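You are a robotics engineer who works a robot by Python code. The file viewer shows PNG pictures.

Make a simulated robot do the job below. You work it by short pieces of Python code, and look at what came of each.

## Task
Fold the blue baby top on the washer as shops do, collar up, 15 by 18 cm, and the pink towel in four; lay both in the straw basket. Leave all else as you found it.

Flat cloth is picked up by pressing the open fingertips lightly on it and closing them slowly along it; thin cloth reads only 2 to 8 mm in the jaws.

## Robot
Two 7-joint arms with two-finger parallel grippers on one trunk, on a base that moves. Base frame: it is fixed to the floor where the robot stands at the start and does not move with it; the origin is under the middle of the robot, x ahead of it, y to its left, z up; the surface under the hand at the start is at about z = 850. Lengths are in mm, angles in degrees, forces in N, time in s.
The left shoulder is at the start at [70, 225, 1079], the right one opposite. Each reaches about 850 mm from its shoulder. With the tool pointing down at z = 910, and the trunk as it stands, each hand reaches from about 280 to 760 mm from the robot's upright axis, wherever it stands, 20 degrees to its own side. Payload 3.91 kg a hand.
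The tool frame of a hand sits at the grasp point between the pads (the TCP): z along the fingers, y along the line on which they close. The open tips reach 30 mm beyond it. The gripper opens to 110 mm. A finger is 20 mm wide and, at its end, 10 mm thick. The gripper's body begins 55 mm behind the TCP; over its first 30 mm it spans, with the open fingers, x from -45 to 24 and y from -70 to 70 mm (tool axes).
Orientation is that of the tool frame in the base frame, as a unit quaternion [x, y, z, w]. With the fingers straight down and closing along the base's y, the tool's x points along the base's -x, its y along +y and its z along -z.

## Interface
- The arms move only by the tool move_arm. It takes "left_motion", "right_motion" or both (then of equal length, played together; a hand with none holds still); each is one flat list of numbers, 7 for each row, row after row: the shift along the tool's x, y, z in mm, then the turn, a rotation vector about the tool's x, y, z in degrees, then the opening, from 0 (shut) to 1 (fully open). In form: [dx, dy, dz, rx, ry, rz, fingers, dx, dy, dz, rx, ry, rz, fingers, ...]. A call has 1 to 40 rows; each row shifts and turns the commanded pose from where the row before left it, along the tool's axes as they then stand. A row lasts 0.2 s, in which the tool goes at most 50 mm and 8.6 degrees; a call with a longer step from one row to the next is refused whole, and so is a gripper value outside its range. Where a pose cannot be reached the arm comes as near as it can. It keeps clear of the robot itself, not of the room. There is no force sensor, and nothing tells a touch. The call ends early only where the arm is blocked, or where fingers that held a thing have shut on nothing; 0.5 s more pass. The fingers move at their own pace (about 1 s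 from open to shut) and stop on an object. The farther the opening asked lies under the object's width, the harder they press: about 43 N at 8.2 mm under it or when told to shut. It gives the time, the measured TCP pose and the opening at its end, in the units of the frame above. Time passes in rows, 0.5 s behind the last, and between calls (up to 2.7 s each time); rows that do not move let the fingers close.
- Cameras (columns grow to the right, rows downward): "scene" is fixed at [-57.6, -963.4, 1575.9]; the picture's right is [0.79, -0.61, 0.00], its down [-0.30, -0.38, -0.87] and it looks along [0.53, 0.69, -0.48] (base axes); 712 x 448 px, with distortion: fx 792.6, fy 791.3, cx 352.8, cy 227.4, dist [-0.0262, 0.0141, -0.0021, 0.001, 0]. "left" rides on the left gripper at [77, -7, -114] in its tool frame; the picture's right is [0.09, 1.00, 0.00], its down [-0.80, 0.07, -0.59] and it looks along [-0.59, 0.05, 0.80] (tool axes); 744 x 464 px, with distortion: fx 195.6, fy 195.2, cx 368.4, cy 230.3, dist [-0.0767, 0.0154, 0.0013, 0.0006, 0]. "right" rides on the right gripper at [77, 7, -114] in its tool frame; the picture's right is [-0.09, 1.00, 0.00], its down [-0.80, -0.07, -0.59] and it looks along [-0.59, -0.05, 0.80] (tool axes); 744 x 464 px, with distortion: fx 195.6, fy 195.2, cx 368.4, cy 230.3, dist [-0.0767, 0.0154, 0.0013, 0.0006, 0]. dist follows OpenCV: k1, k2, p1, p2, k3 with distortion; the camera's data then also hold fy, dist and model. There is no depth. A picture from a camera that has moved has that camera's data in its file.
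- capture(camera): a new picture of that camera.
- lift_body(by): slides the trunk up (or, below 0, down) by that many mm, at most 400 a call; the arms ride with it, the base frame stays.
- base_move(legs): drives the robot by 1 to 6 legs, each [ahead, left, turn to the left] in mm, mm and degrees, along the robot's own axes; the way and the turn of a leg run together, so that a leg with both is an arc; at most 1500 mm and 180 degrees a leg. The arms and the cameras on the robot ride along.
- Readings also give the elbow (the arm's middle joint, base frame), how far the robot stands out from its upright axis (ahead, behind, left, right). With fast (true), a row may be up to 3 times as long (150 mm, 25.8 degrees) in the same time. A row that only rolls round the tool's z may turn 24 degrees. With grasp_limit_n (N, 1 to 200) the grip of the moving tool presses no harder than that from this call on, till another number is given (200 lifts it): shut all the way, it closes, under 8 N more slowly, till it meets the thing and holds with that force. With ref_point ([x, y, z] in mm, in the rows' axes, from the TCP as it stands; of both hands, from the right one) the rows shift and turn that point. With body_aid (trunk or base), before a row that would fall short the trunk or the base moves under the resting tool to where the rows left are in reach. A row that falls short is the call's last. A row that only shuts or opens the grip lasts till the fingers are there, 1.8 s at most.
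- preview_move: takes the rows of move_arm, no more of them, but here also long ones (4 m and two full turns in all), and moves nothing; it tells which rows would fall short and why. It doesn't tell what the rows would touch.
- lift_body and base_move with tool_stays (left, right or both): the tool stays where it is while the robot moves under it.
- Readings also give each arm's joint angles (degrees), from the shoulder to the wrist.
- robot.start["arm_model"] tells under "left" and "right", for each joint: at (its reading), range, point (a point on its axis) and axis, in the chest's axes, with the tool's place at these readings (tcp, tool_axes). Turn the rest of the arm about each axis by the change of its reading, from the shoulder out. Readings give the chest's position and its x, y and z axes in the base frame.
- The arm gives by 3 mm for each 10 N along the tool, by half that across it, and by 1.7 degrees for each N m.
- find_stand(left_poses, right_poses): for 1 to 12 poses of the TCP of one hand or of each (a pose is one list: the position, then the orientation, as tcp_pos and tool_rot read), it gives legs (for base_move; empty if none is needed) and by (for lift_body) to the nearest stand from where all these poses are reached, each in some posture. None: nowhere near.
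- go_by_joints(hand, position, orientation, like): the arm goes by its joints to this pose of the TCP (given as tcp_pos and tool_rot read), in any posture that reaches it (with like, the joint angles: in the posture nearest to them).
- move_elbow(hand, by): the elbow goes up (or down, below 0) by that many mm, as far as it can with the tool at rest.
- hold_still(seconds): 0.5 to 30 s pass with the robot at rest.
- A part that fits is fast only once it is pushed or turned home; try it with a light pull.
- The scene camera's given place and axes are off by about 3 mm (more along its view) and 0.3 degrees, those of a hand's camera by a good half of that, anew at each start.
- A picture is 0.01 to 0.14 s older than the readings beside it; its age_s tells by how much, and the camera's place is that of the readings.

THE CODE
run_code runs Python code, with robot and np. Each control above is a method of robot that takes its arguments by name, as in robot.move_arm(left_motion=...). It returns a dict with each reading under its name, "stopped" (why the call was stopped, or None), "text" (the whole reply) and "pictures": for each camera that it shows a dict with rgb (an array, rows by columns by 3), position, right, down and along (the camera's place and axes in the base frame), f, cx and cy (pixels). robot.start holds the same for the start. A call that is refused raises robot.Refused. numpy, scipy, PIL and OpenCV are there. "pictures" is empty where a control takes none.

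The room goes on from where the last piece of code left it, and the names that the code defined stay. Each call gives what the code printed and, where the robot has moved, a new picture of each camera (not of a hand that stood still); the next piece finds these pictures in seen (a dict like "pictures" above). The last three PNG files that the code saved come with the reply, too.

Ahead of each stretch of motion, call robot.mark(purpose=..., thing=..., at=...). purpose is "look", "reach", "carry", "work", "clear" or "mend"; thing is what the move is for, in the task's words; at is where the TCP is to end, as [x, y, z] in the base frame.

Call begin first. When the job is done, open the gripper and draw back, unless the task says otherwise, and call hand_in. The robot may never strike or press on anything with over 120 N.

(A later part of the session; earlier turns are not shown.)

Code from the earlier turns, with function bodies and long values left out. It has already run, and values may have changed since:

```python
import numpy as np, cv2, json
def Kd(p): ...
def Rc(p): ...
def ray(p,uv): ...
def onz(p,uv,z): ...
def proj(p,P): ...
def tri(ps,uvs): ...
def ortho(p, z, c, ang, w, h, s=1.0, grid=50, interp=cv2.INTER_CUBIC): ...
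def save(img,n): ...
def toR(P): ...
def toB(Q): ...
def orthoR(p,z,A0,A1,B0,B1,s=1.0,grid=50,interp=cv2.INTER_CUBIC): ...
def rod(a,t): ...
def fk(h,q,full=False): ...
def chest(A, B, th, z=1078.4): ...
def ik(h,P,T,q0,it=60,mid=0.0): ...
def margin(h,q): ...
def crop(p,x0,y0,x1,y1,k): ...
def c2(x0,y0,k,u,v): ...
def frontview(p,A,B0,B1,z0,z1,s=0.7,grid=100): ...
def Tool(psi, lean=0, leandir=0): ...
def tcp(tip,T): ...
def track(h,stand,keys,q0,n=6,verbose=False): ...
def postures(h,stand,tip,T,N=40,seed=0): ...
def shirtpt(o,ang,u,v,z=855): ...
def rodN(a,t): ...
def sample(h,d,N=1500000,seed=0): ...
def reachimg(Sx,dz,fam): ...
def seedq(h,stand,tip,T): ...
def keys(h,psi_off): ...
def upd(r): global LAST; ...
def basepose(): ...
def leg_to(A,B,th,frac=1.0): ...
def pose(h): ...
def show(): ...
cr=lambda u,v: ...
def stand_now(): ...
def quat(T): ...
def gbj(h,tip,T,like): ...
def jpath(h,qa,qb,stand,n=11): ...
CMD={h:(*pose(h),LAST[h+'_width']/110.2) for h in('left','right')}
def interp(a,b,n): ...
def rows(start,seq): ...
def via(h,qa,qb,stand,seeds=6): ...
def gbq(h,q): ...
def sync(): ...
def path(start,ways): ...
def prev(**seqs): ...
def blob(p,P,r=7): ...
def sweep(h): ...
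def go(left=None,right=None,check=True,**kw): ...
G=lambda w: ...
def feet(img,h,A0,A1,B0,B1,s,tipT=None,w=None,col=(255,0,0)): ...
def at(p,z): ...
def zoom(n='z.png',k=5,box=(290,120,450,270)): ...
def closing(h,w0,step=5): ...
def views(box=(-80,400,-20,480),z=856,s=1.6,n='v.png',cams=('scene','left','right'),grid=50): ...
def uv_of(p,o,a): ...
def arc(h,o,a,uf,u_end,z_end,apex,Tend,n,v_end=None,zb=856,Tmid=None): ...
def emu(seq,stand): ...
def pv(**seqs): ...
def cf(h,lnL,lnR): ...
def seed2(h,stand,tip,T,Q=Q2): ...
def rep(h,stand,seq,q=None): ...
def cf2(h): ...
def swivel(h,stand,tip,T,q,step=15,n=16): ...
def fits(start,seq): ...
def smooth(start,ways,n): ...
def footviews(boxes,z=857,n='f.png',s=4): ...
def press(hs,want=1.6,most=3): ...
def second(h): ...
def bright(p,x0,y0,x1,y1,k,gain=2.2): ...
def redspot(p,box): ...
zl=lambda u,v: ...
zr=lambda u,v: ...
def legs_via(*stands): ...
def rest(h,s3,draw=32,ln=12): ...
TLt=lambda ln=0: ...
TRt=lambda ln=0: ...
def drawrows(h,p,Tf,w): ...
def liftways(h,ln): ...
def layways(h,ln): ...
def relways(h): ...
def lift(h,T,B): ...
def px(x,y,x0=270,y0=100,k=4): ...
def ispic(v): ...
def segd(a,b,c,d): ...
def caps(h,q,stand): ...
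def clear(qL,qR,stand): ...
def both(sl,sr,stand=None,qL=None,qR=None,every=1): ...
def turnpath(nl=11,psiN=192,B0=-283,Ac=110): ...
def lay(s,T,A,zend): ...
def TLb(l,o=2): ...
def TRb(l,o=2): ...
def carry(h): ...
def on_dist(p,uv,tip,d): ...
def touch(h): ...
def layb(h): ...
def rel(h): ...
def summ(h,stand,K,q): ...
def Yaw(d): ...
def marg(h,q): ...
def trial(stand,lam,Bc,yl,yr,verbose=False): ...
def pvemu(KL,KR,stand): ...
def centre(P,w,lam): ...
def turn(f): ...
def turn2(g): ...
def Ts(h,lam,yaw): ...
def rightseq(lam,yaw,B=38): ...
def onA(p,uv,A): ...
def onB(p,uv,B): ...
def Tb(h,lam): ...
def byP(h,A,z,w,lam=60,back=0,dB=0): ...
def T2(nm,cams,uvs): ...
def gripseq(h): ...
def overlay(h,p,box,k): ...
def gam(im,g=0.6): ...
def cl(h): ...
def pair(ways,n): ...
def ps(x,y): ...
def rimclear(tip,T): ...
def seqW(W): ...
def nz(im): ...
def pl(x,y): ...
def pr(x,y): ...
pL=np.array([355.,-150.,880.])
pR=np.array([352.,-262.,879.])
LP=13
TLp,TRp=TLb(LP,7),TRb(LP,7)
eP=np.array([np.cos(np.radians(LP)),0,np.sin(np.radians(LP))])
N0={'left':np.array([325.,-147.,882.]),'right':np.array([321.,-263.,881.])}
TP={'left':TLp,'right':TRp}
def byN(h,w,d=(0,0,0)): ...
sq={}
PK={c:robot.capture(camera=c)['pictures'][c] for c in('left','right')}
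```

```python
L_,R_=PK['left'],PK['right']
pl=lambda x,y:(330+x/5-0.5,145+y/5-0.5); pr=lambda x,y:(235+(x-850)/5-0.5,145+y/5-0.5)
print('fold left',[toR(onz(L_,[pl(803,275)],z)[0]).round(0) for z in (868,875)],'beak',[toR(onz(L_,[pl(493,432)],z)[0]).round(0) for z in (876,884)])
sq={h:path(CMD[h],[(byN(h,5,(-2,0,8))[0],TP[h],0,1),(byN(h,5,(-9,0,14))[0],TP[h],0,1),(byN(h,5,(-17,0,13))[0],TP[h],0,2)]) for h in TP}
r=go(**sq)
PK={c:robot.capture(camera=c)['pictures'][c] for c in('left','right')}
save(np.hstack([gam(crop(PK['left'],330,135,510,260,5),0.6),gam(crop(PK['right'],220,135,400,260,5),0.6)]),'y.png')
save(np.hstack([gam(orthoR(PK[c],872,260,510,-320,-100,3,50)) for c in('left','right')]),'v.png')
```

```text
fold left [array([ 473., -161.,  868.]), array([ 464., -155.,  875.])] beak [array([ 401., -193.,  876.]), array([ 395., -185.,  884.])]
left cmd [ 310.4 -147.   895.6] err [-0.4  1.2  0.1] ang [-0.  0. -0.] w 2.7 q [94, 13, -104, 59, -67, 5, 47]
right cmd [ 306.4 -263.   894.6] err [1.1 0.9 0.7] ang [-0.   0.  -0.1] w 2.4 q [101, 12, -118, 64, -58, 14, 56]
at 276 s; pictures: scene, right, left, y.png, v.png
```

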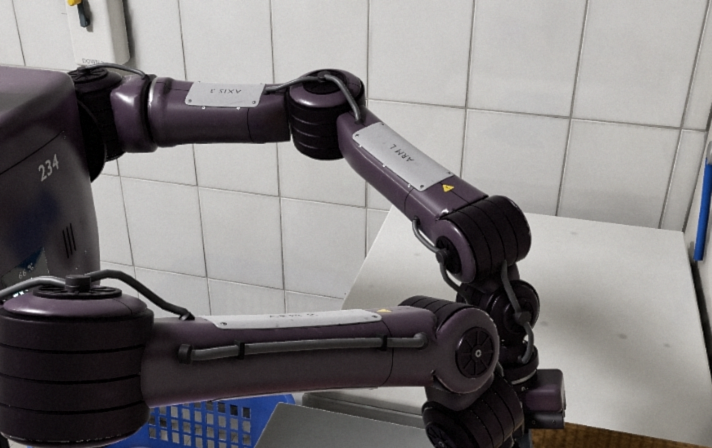

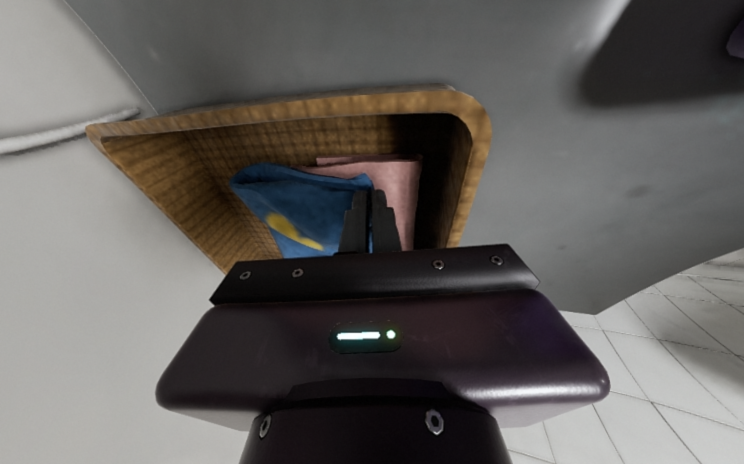

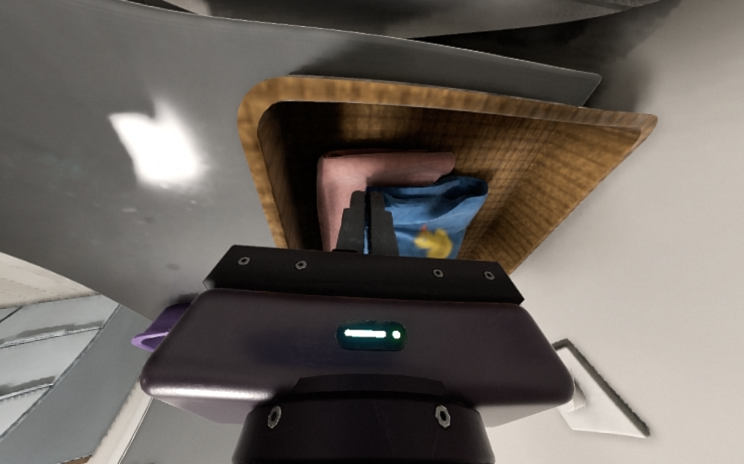

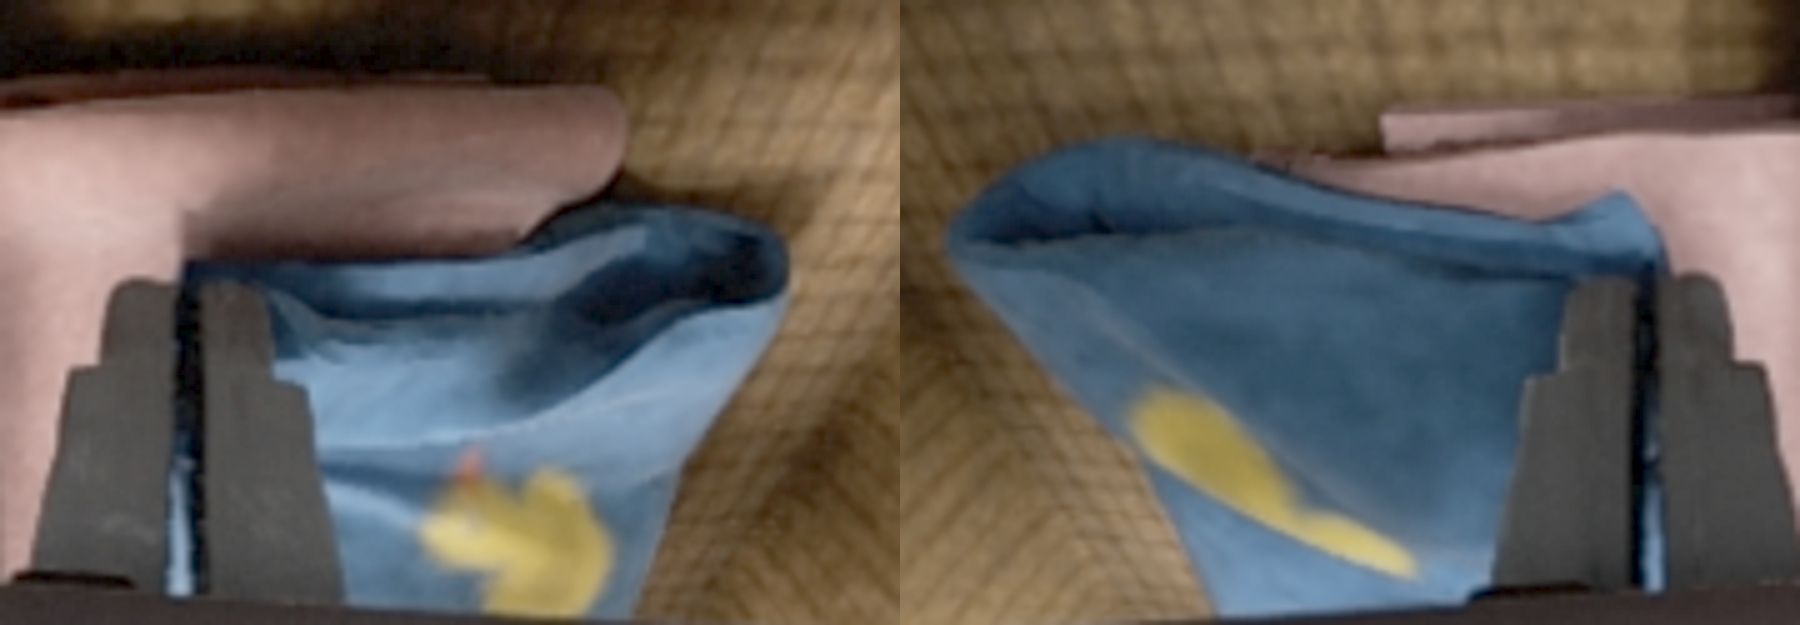

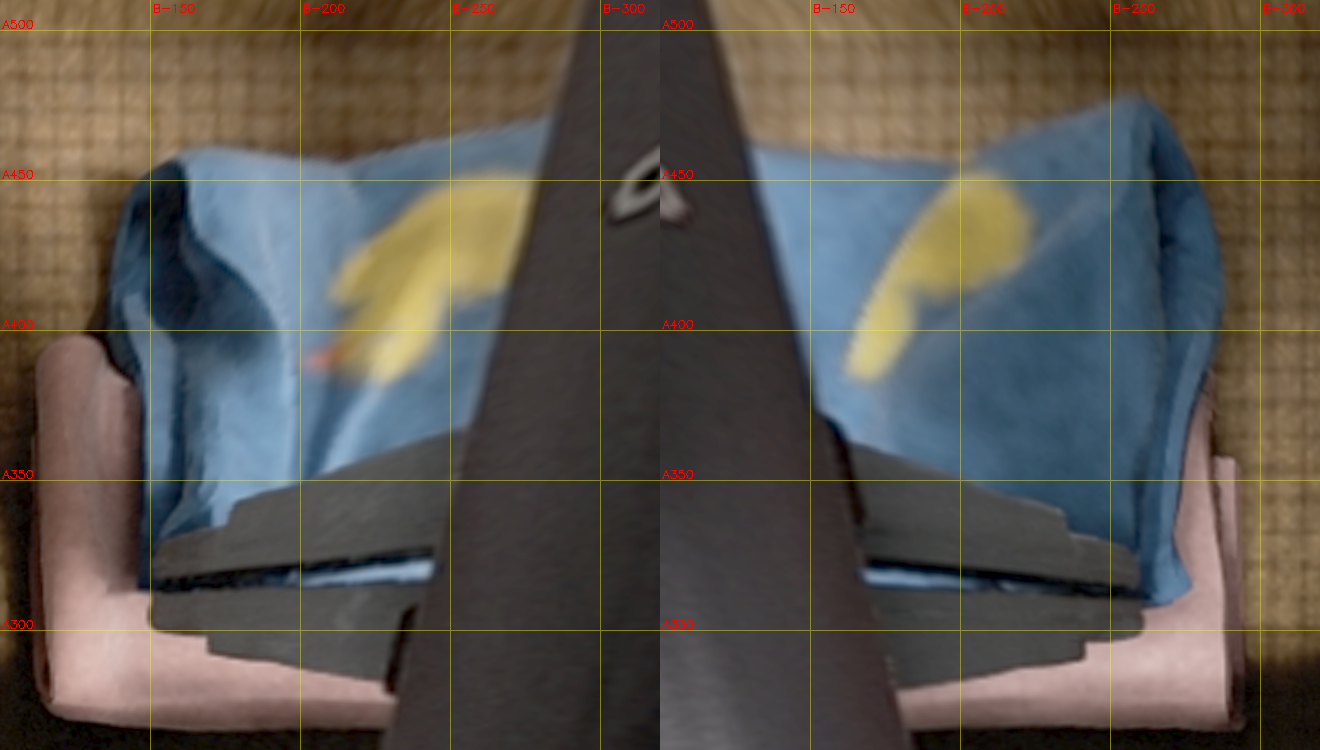

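```python
sq={}
for h in TP:
    c=CMD[h][0].copy()
    s=[(c+[0,0,-3],TP[h],G(12)),(c+[-3,0,-4],TP[h],G(22)),(c+[-8,0,-4],TP[h],G(30)),(c+[-13,0,-3],TP[h],G(32)),(c+[-16,0,0],TP[h],G(32))]
    print([rimclear(w[0],w[1]) for w in s])
    sg=1 if h=='left' else -1
    s+=smooth(s[-1],[(c+[-19,0,30],Tb(h,12)*0+ (TLb(12,8) if h=='left' else TRb(12,9)),G(32)),([290,-208+sg*56,978],Tb(h,12),G(40))],5)
    sq[h]=s
robot.mark(purpose='clear',thing='blue baby top',at=toB(tcp(sq['left'][-1][0],sq['left'][-1][1])).tolist())
r=go(**sq)
PK={c:robot.capture(camera=c)['pictures'][c] for c in('left','right')}; L_,R_=PK['left'],PK['right']
save(np.hstack([gam(crop(L_,345,110,495,240,6),0.65),gam(crop(R_,245,100,395,230,6),0.65)]),'z.png')
save(np.hstack([gam(orthoR(PK[c],880,240,540,-340,-80,2.6,50)) for c in('left','right')]),'v.png')
```

```text
[np.float64(30.7), np.float64(30.5), np.float64(31.5), np.float64(33.7), np.float64(37.2)]
[np.float64(30.8), np.float64(30.3), np.float64(31.6), np.float64(33.6), np.float64(37.3)]
left cmd [ 290. -152.  978.] err [ 0.2  0.7 -0. ] ang [0.3 0.  0.2] w 39.4 q [102, 18, -100, 67, -72, 10, 51]
right cmd [ 290. -264.  978.] err [1.3 1.1 0.5] ang [-0.2 -0.1 -0.1] w 40.1 q [108, 22, -112, 73, -60, 20, 56]
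at 278 s; pictures: scene, right, left, z.png, v.png
```

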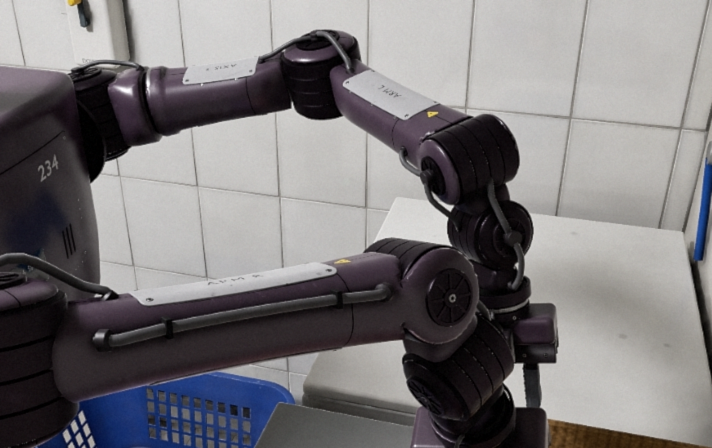

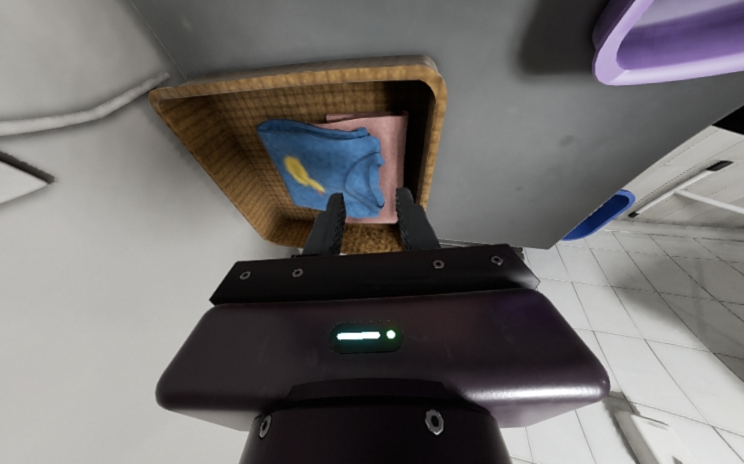

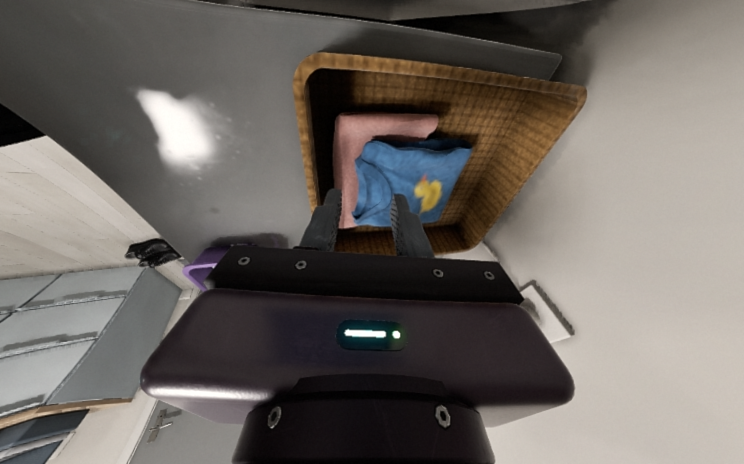

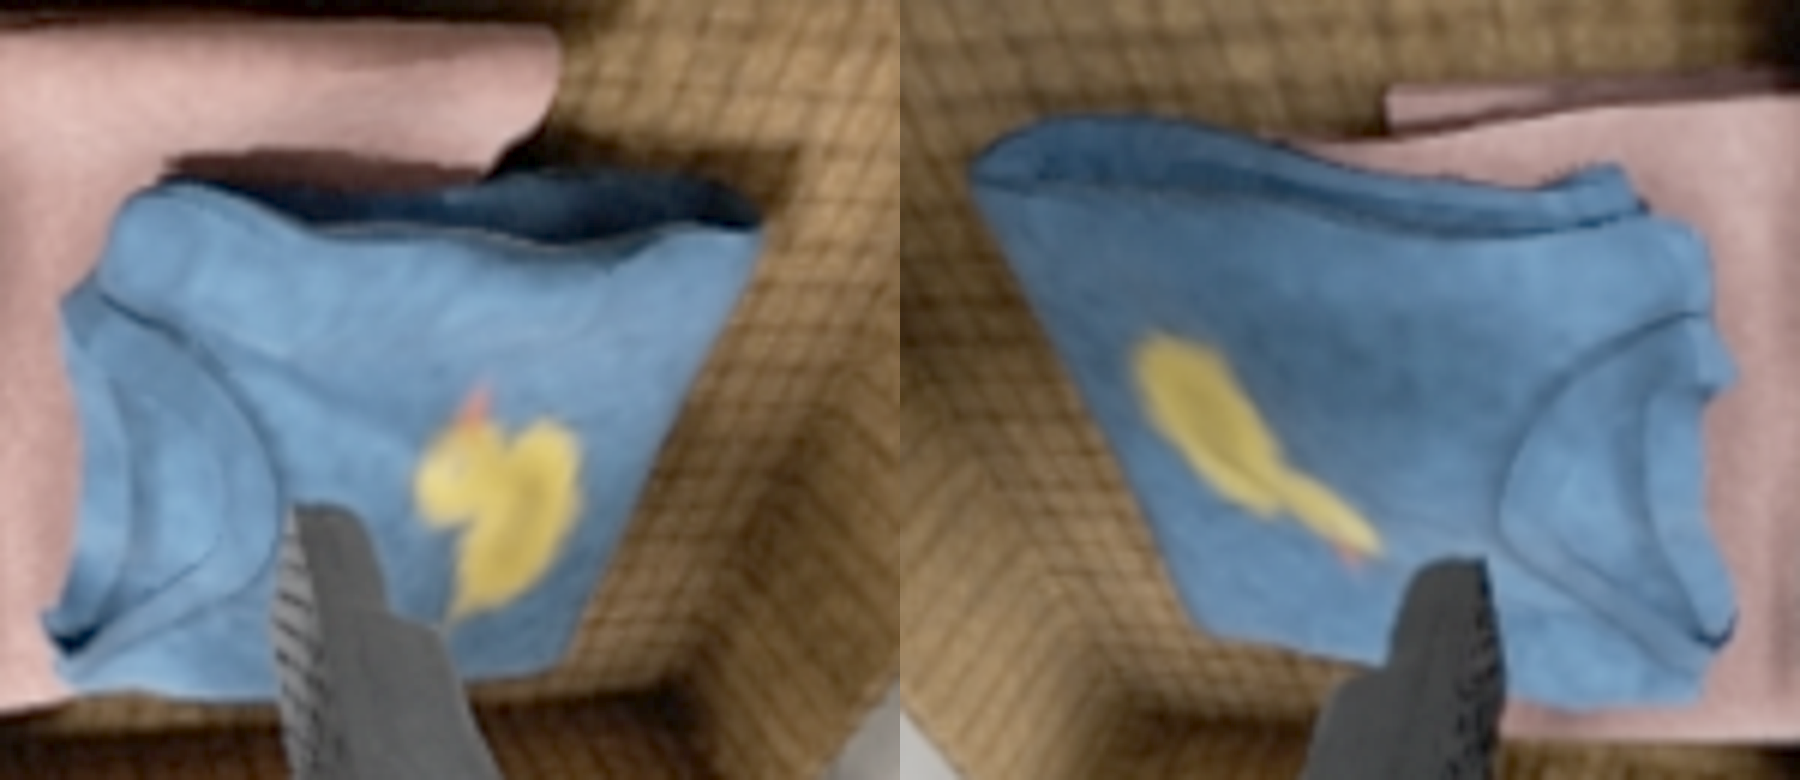

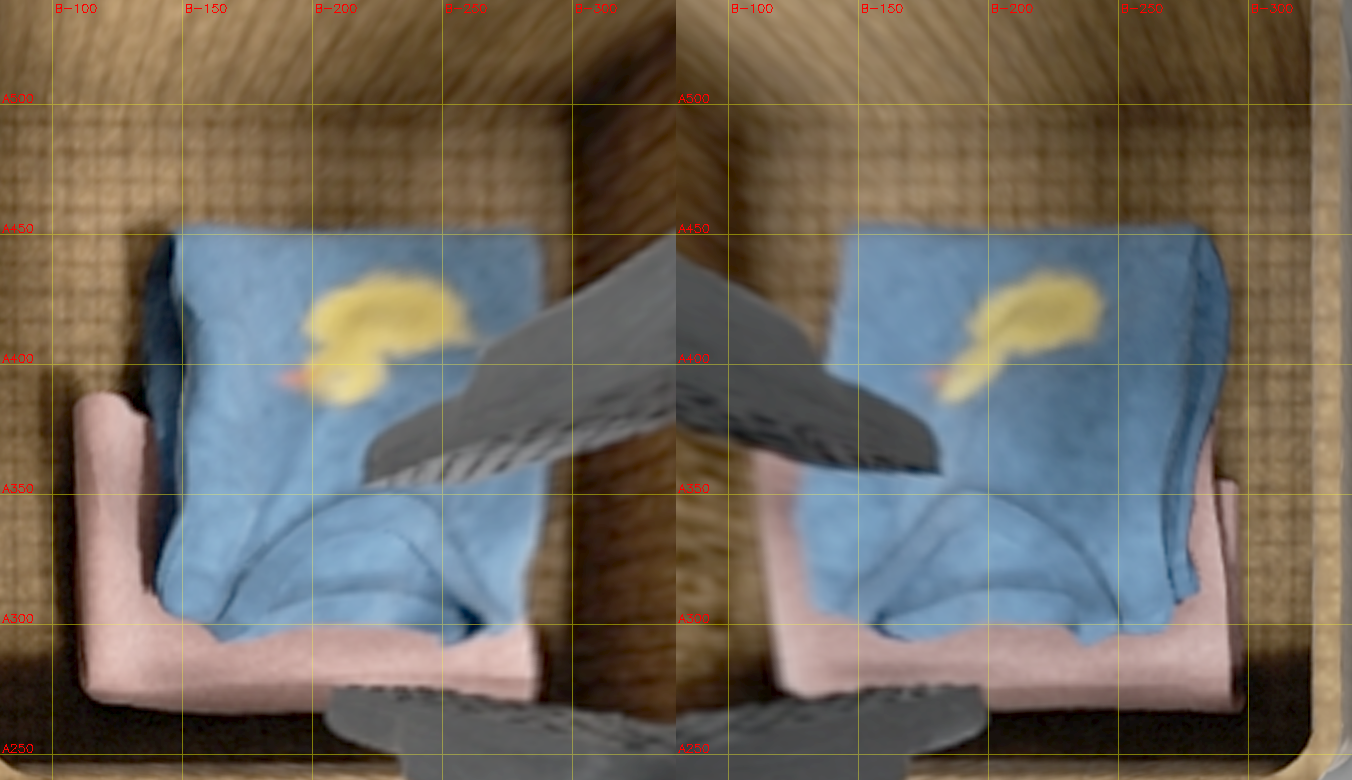

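```python
pl=lambda x,y:(345+x/6-0.5,110+y/6-0.5); pr=lambda x,y:(245+(x-900)/6-0.5,100+y/6-0.5)
T2('fold left',[L_,R_],[pl(768,228),pr(1205,632)])
T2('fold right',[L_,R_],[pl(560,665),pr(968,180)])
T2('beak',[L_,R_],[pl(483,385),pr(1360,568)])
T2('collar L pt',[L_,R_],[pl(60,303),pr(1728,640)])
T2('collar R pt',[L_,R_],[pl(42,615),pr(1735,380)])
T2('collar R outer',[L_,R_],[pl(60,668),pr(1705,315)])
T2('collar front',[L_,R_],[pl(282,500),pr(1500,505)])
T2('duck tail',[L_,R_],[pl(452,620),pr(1210,345)])
print('hem R',[toR(onz(R_,[pr(1622,165)],z)[0]).round(0) for z in (872,878)],'shoulder R',[toR(onz(R_,[pr(1705,232)],z)[0]).round(0) for z in (885,892)],'shoulder L',[toR(onz(L_,[pl(125,205)],z)[0]).round(0) for z in (885,892)])
print('bulge R',[toR(onz(R_,[pr(1110,113)],z)[0]).round(0) for z in (861,866)],'bulge L',[toR(onz(L_,[pl(600,172)],z)[0]).round(0) for z in (861,866)])
```

```text
fold left [ 452. -146.  880.] [0.4, 0.4]
fold right [ 450.4 -282.3  882.5] [0.3, 0.3]
beak [ 389.7 -182.   886.8] [0.4, 0.4]
collar L pt [ 294.  -163.1  883.9] [1.5, 1.5]
collar R pt [ 290.7 -242.6  889.4] [0.2, 0.2]
collar R outer [ 295.4 -258.4  892.4] [0.3, 0.3]
collar front [ 345.4 -209.1  891.5] [0.0, 0.0]
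duck tail [ 401.  -250.4  893.1] [0.6, 0.6]
hem R [array([ 314., -277.,  872.]), array([ 313., -280.,  878.])] shoulder R [array([ 296., -271.,  885.]), array([ 295., -275.,  892.])] shoulder L [array([ 304., -142.,  885.]), array([ 302., -139.,  892.])]
bulge R [array([ 427., -286.,  861.]), array([ 423., -288.,  866.])] bulge L [array([ 418., -143.,  861.]), array([ 415., -141.,  866.])]
at 278 s; pictures: none, as the robot has not moved
```

```python
LP=7; TP={'left':TLb(LP,7),'right':TRb(LP,7)}; eP=np.array([np.cos(np.radians(LP)),0,np.sin(np.radians(LP))])
N0={'left':np.array([290.,-156.,878.5]),'right':np.array([286.,-254.,878.])}
sq={}
for h in TP:
    s=smooth(CMD[h],[(byN(h,21,(-2,0,55))[0],TP[h],G(22)),byN(h,21,(0,0,22))],4); sq[h]=s+path(s[-1],[(*byN(h,21),3)])
both(sq['left'],sq['right'],every=3); print([rimclear(w[0],w[1]) for w in sq['right']])
robot.mark(purpose='mend',thing='blue baby top',at=toB(tcp(*byN('left',21)[:2])).tolist())
r=go(**sq)
PK={c:robot.capture(camera=c)['pictures'][c] for c in('left','right')}
save(np.hstack([gam(crop(PK[c],320,145,430,255,8),0.55) for c in('left','right')]),'z.png')
```

```text
0 [ 294 -154  962] [ 292 -259  962] [ 102   11 -107   59  -69   17   50] 0.0 [ 104   17 -109   65  -65   19   52] 0.0 (48, 'grip', 'grip')
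3 [ 300 -156  902] [ 296 -254  901] [  96    4 -111   46  -69   18   46] 0.0 [  96    8 -110   51  -68   17   47] 0.0 (14, 'j5', 'j5')
6 [ 300 -156  880] [ 296 -254  879] [  92    3 -108   44  -69   15   44] 0.0 [  93    7 -108   49  -68   14   45] 0.0 (4, 'j5', 'j5')
[np.float64(102.2), np.float64(85.8), np.float64(64.7), np.float64(48.3), np.float64(41.0), np.float64(33.8), np.float64(26.6)]
left cmd [ 300.4 -156.   879.8] err [-0.4  0.9  0.6] ang [-0.  -0.2  0. ] w 22.1 q [94, 7, -108, 51, -68, 14, 46]
right cmd [ 296.4 -254.   879.3] err [1.2 1.2 0.9] ang [-0.  -0.3  0.2] w 21.8 q [99, 7, -118, 56, -61, 20, 54]
at 280 s; pictures: scene, right, left, z.png
```

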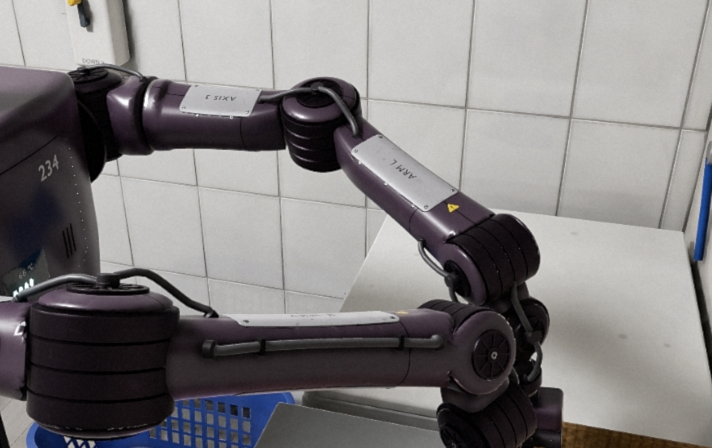

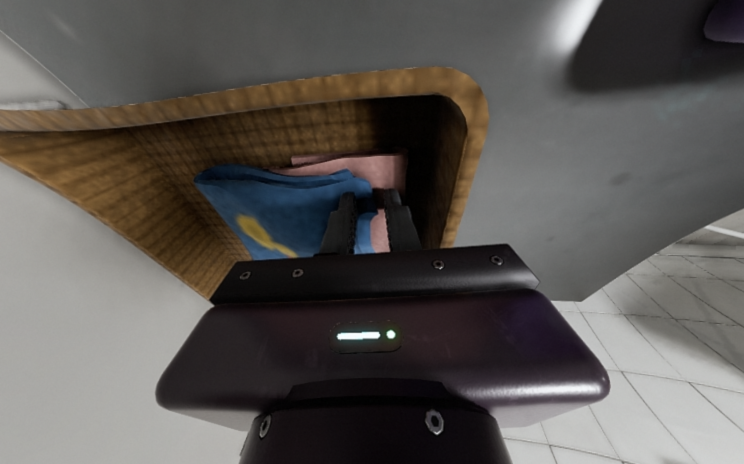

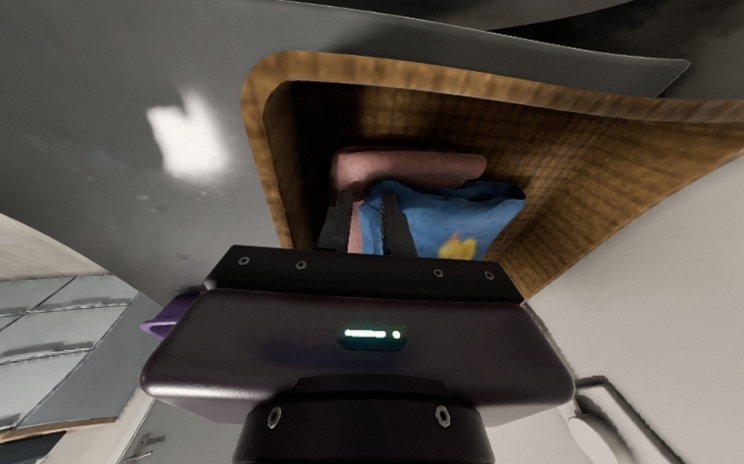

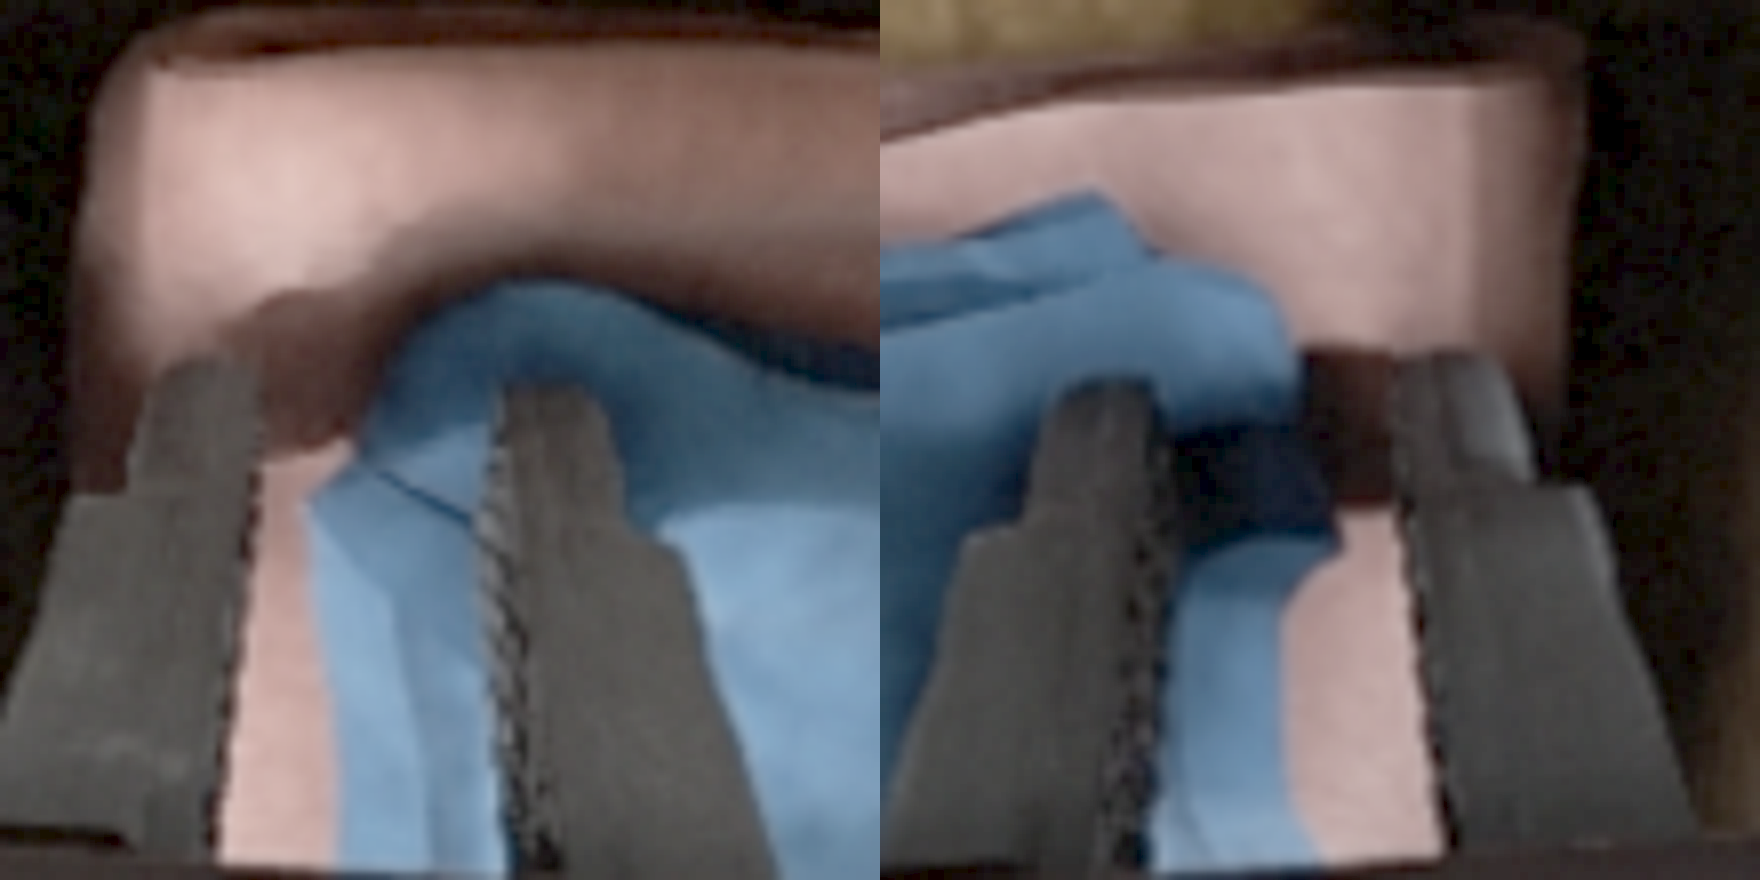

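```python
sq={}
for h in TP:
    ws=[21,17,13,6,0,0]; wp=[21,21,17,13,8,5]
    sq[h]=[(byN(h,p,(0,0,-2))[0],TP[h],G(w)) for w,p in zip(ws,wp)]
r=go(**sq)
PK={c:robot.capture(camera=c)['pictures'][c] for c in('left','right')}
save(np.hstack([gam(crop(PK[c],320,145,430,255,8),0.5) for c in('left','right')]),'z.png')
```

```text
left cmd [ 292.5 -156.   876.8] err [0.2 1.3 0.7] ang [-0.  -0.6  0.1] w 2.0 q [94, 9, -107, 55, -68, 12, 48]
right cmd [ 288.5 -254.   876.3] err [1.3 0.7 1.3] ang [-0.  -0.4 -0.2] w 2.0 q [99, 9, -117, 59, -61, 18, 55]
at 283 s; pictures: scene, right, left, z.png
```

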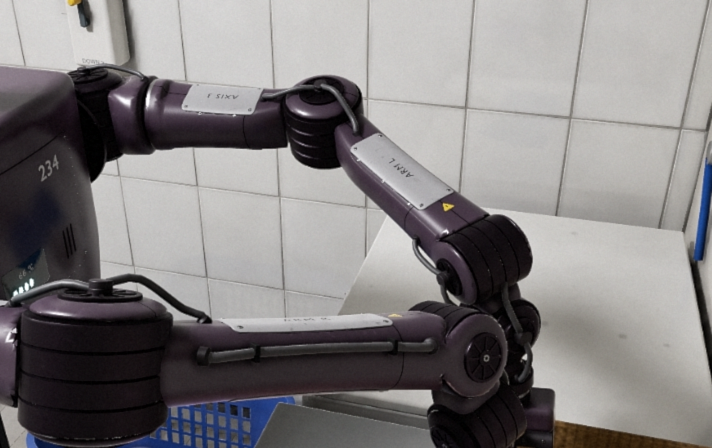

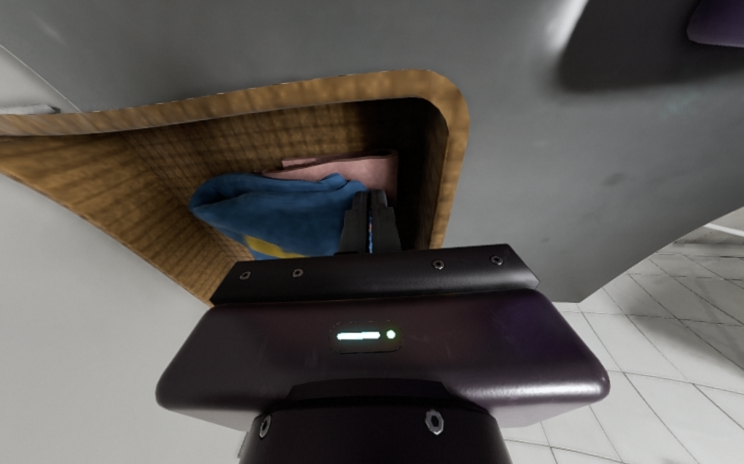

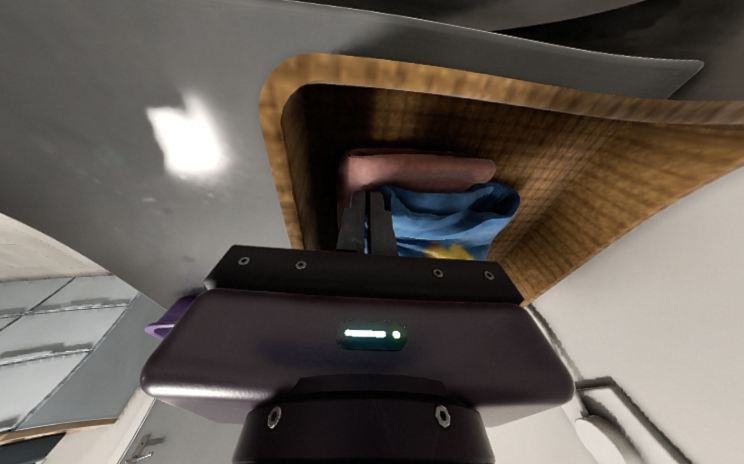

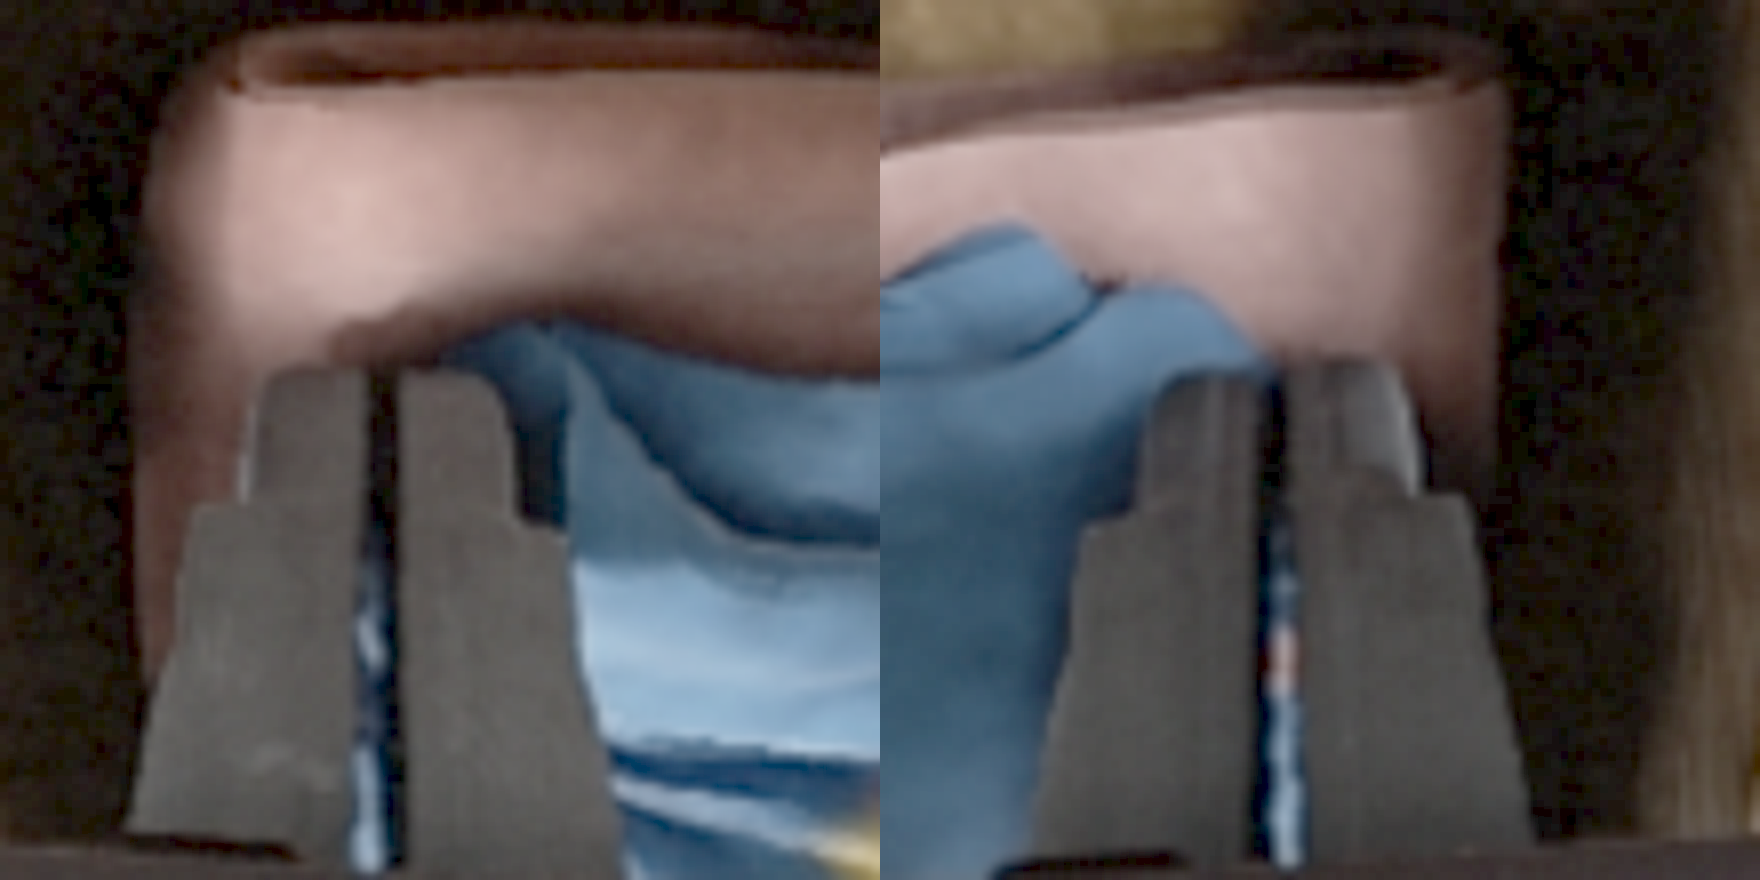

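```python
L_,R_=PK['left'],PK['right']
save(np.hstack([gam(crop(L_,380,150,540,262,6),0.55),gam(crop(R_,175,150,365,262,6),0.55)[:,:]]),'y.png')
def sideview(p,B,A0=270,A1=500,z0=850,z1=940,s=7):
    Am,Zm=np.meshgrid(A0+np.arange(int((A1-A0)*s))/s,z1-np.arange(int((z1-z0)*s))/s)
    uv=proj(p,toB(np.stack([Am,np.full_like(Am,B),Zm],2).reshape(-1,3)))
    im=gam(cv2.remap(np.ascontiguousarray(p['rgb']),uv[:,0].reshape(Am.shape).astype('f4'),uv[:,1].reshape(Am.shape).astype('f4'),cv2.INTER_CUBIC),0.55).copy()
    for a in range(280,A1,20): x=int((a-A0)*s); cv2.line(im,(x,0),(x,12),(255,255,0),1); cv2.putText(im,str(a),(x-14,26),0,0.5,(255,255,0),1)
    for z in range(860,z1,10): y=int((z1-z)*s); cv2.line(im,(0,y),(14,y),(255,255,0),1); cv2.putText(im,str(z),(16,y+4),0,0.5,(255,255,0),1)
    return im
save(np.vstack([sideview(L_,-142),sideview(R_,-283)]),'a.png')
```

```text
at 283 s; pictures: a.png
```

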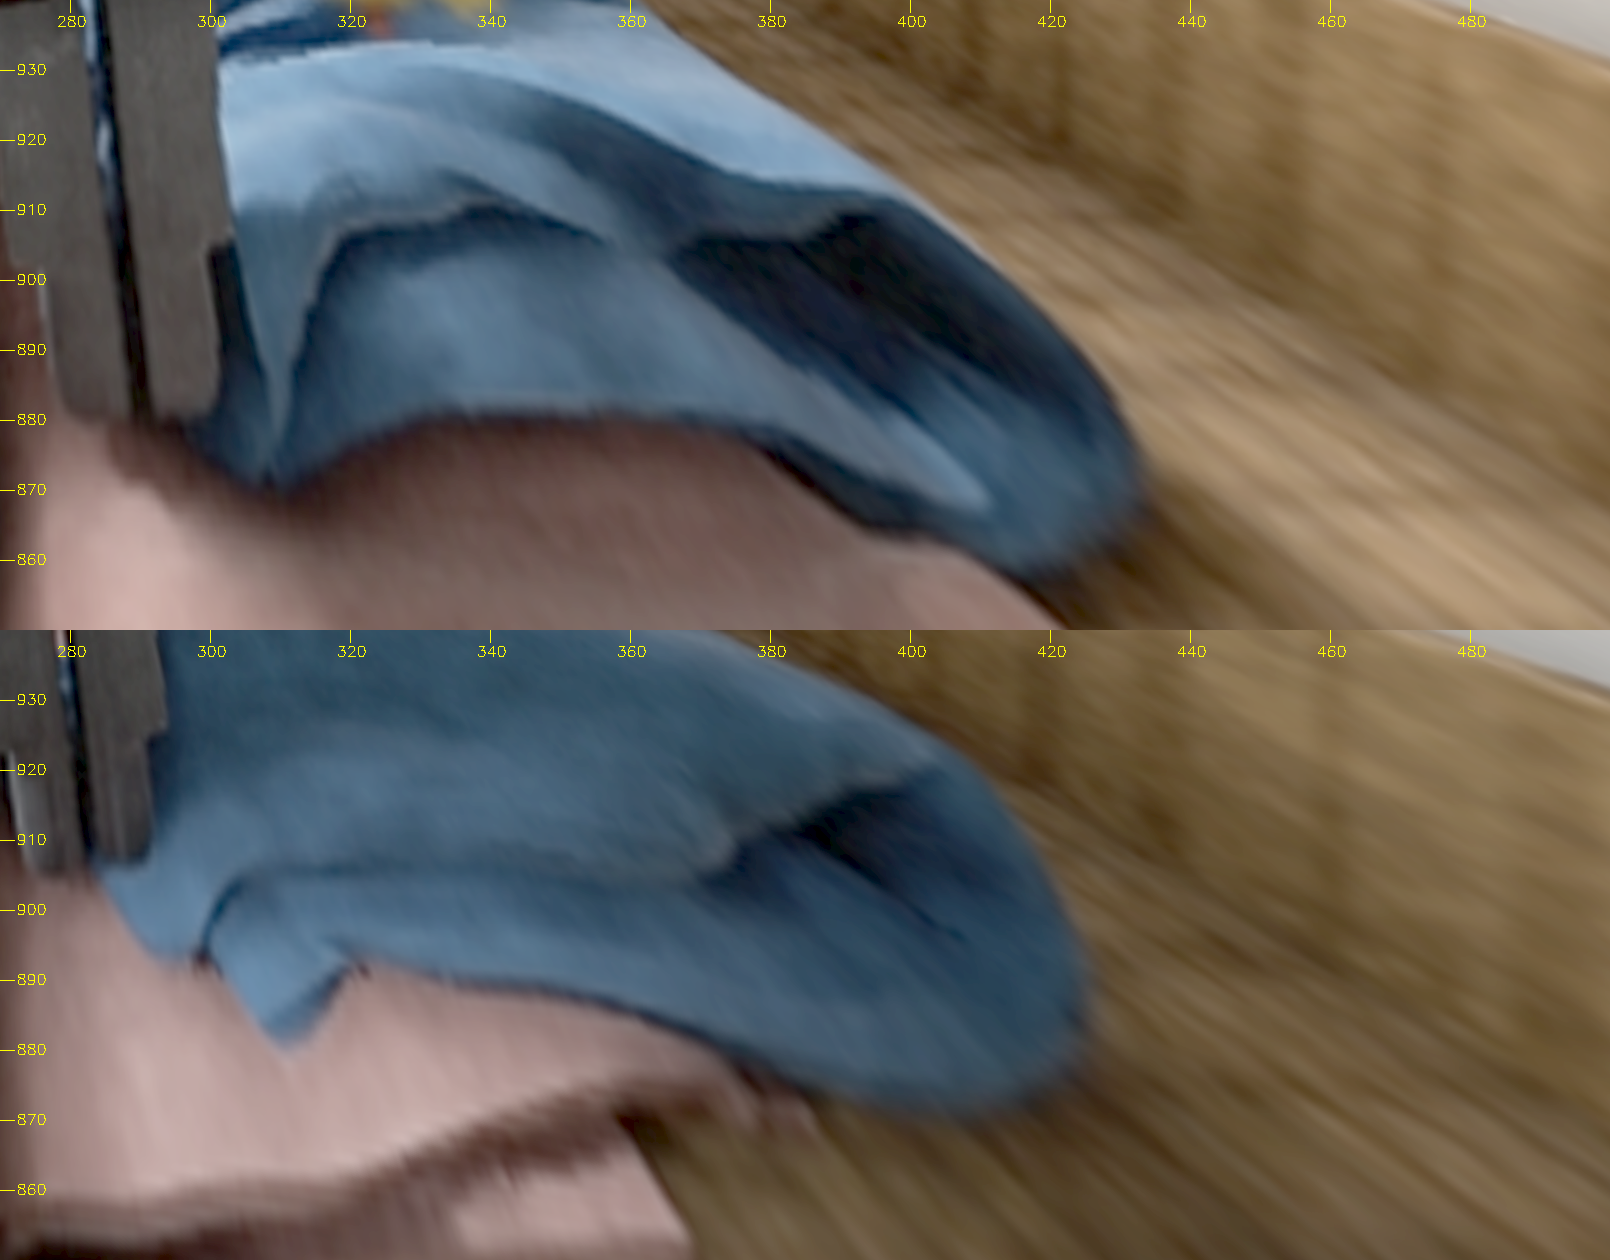

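```python
sq={}
for h in TP:
    d=-18 if h=='left' else -15
    s=path(CMD[h],[(byN(h,5,(d*0.2,0,9))[0],TP[h],0,1),(byN(h,5,(d*0.6,0,20))[0],TP[h],0,1),(byN(h,5,(d,0,20))[0],TP[h],0,1),(byN(h,5,(d-2,0,12))[0],TP[h],0,2)])
    sq[h]=s
r=go(**sq)
PK={c:robot.capture(camera=c)['pictures'][c] for c in('left','right')}; L_,R_=PK['left'],PK['right']
save(np.vstack([sideview(L_,-146,250,480),sideview(R_,-278,250,480)]),'a.png')
```

```text
left cmd [ 272.5 -156.   890.8] err [-0.6  1.4  0.6] ang [-0.1 -0.3  0.1] w 2.0 q [95, 13, -105, 63, -70, 9, 52]
right cmd [ 271.5 -254.   890.3] err [1.  1.2 0.5] ang [-0.1 -0.3 -0.2] w 2.0 q [101, 12, -117, 66, -61, 17, 58]
at 288 s; pictures: scene, right, left, a.png
```

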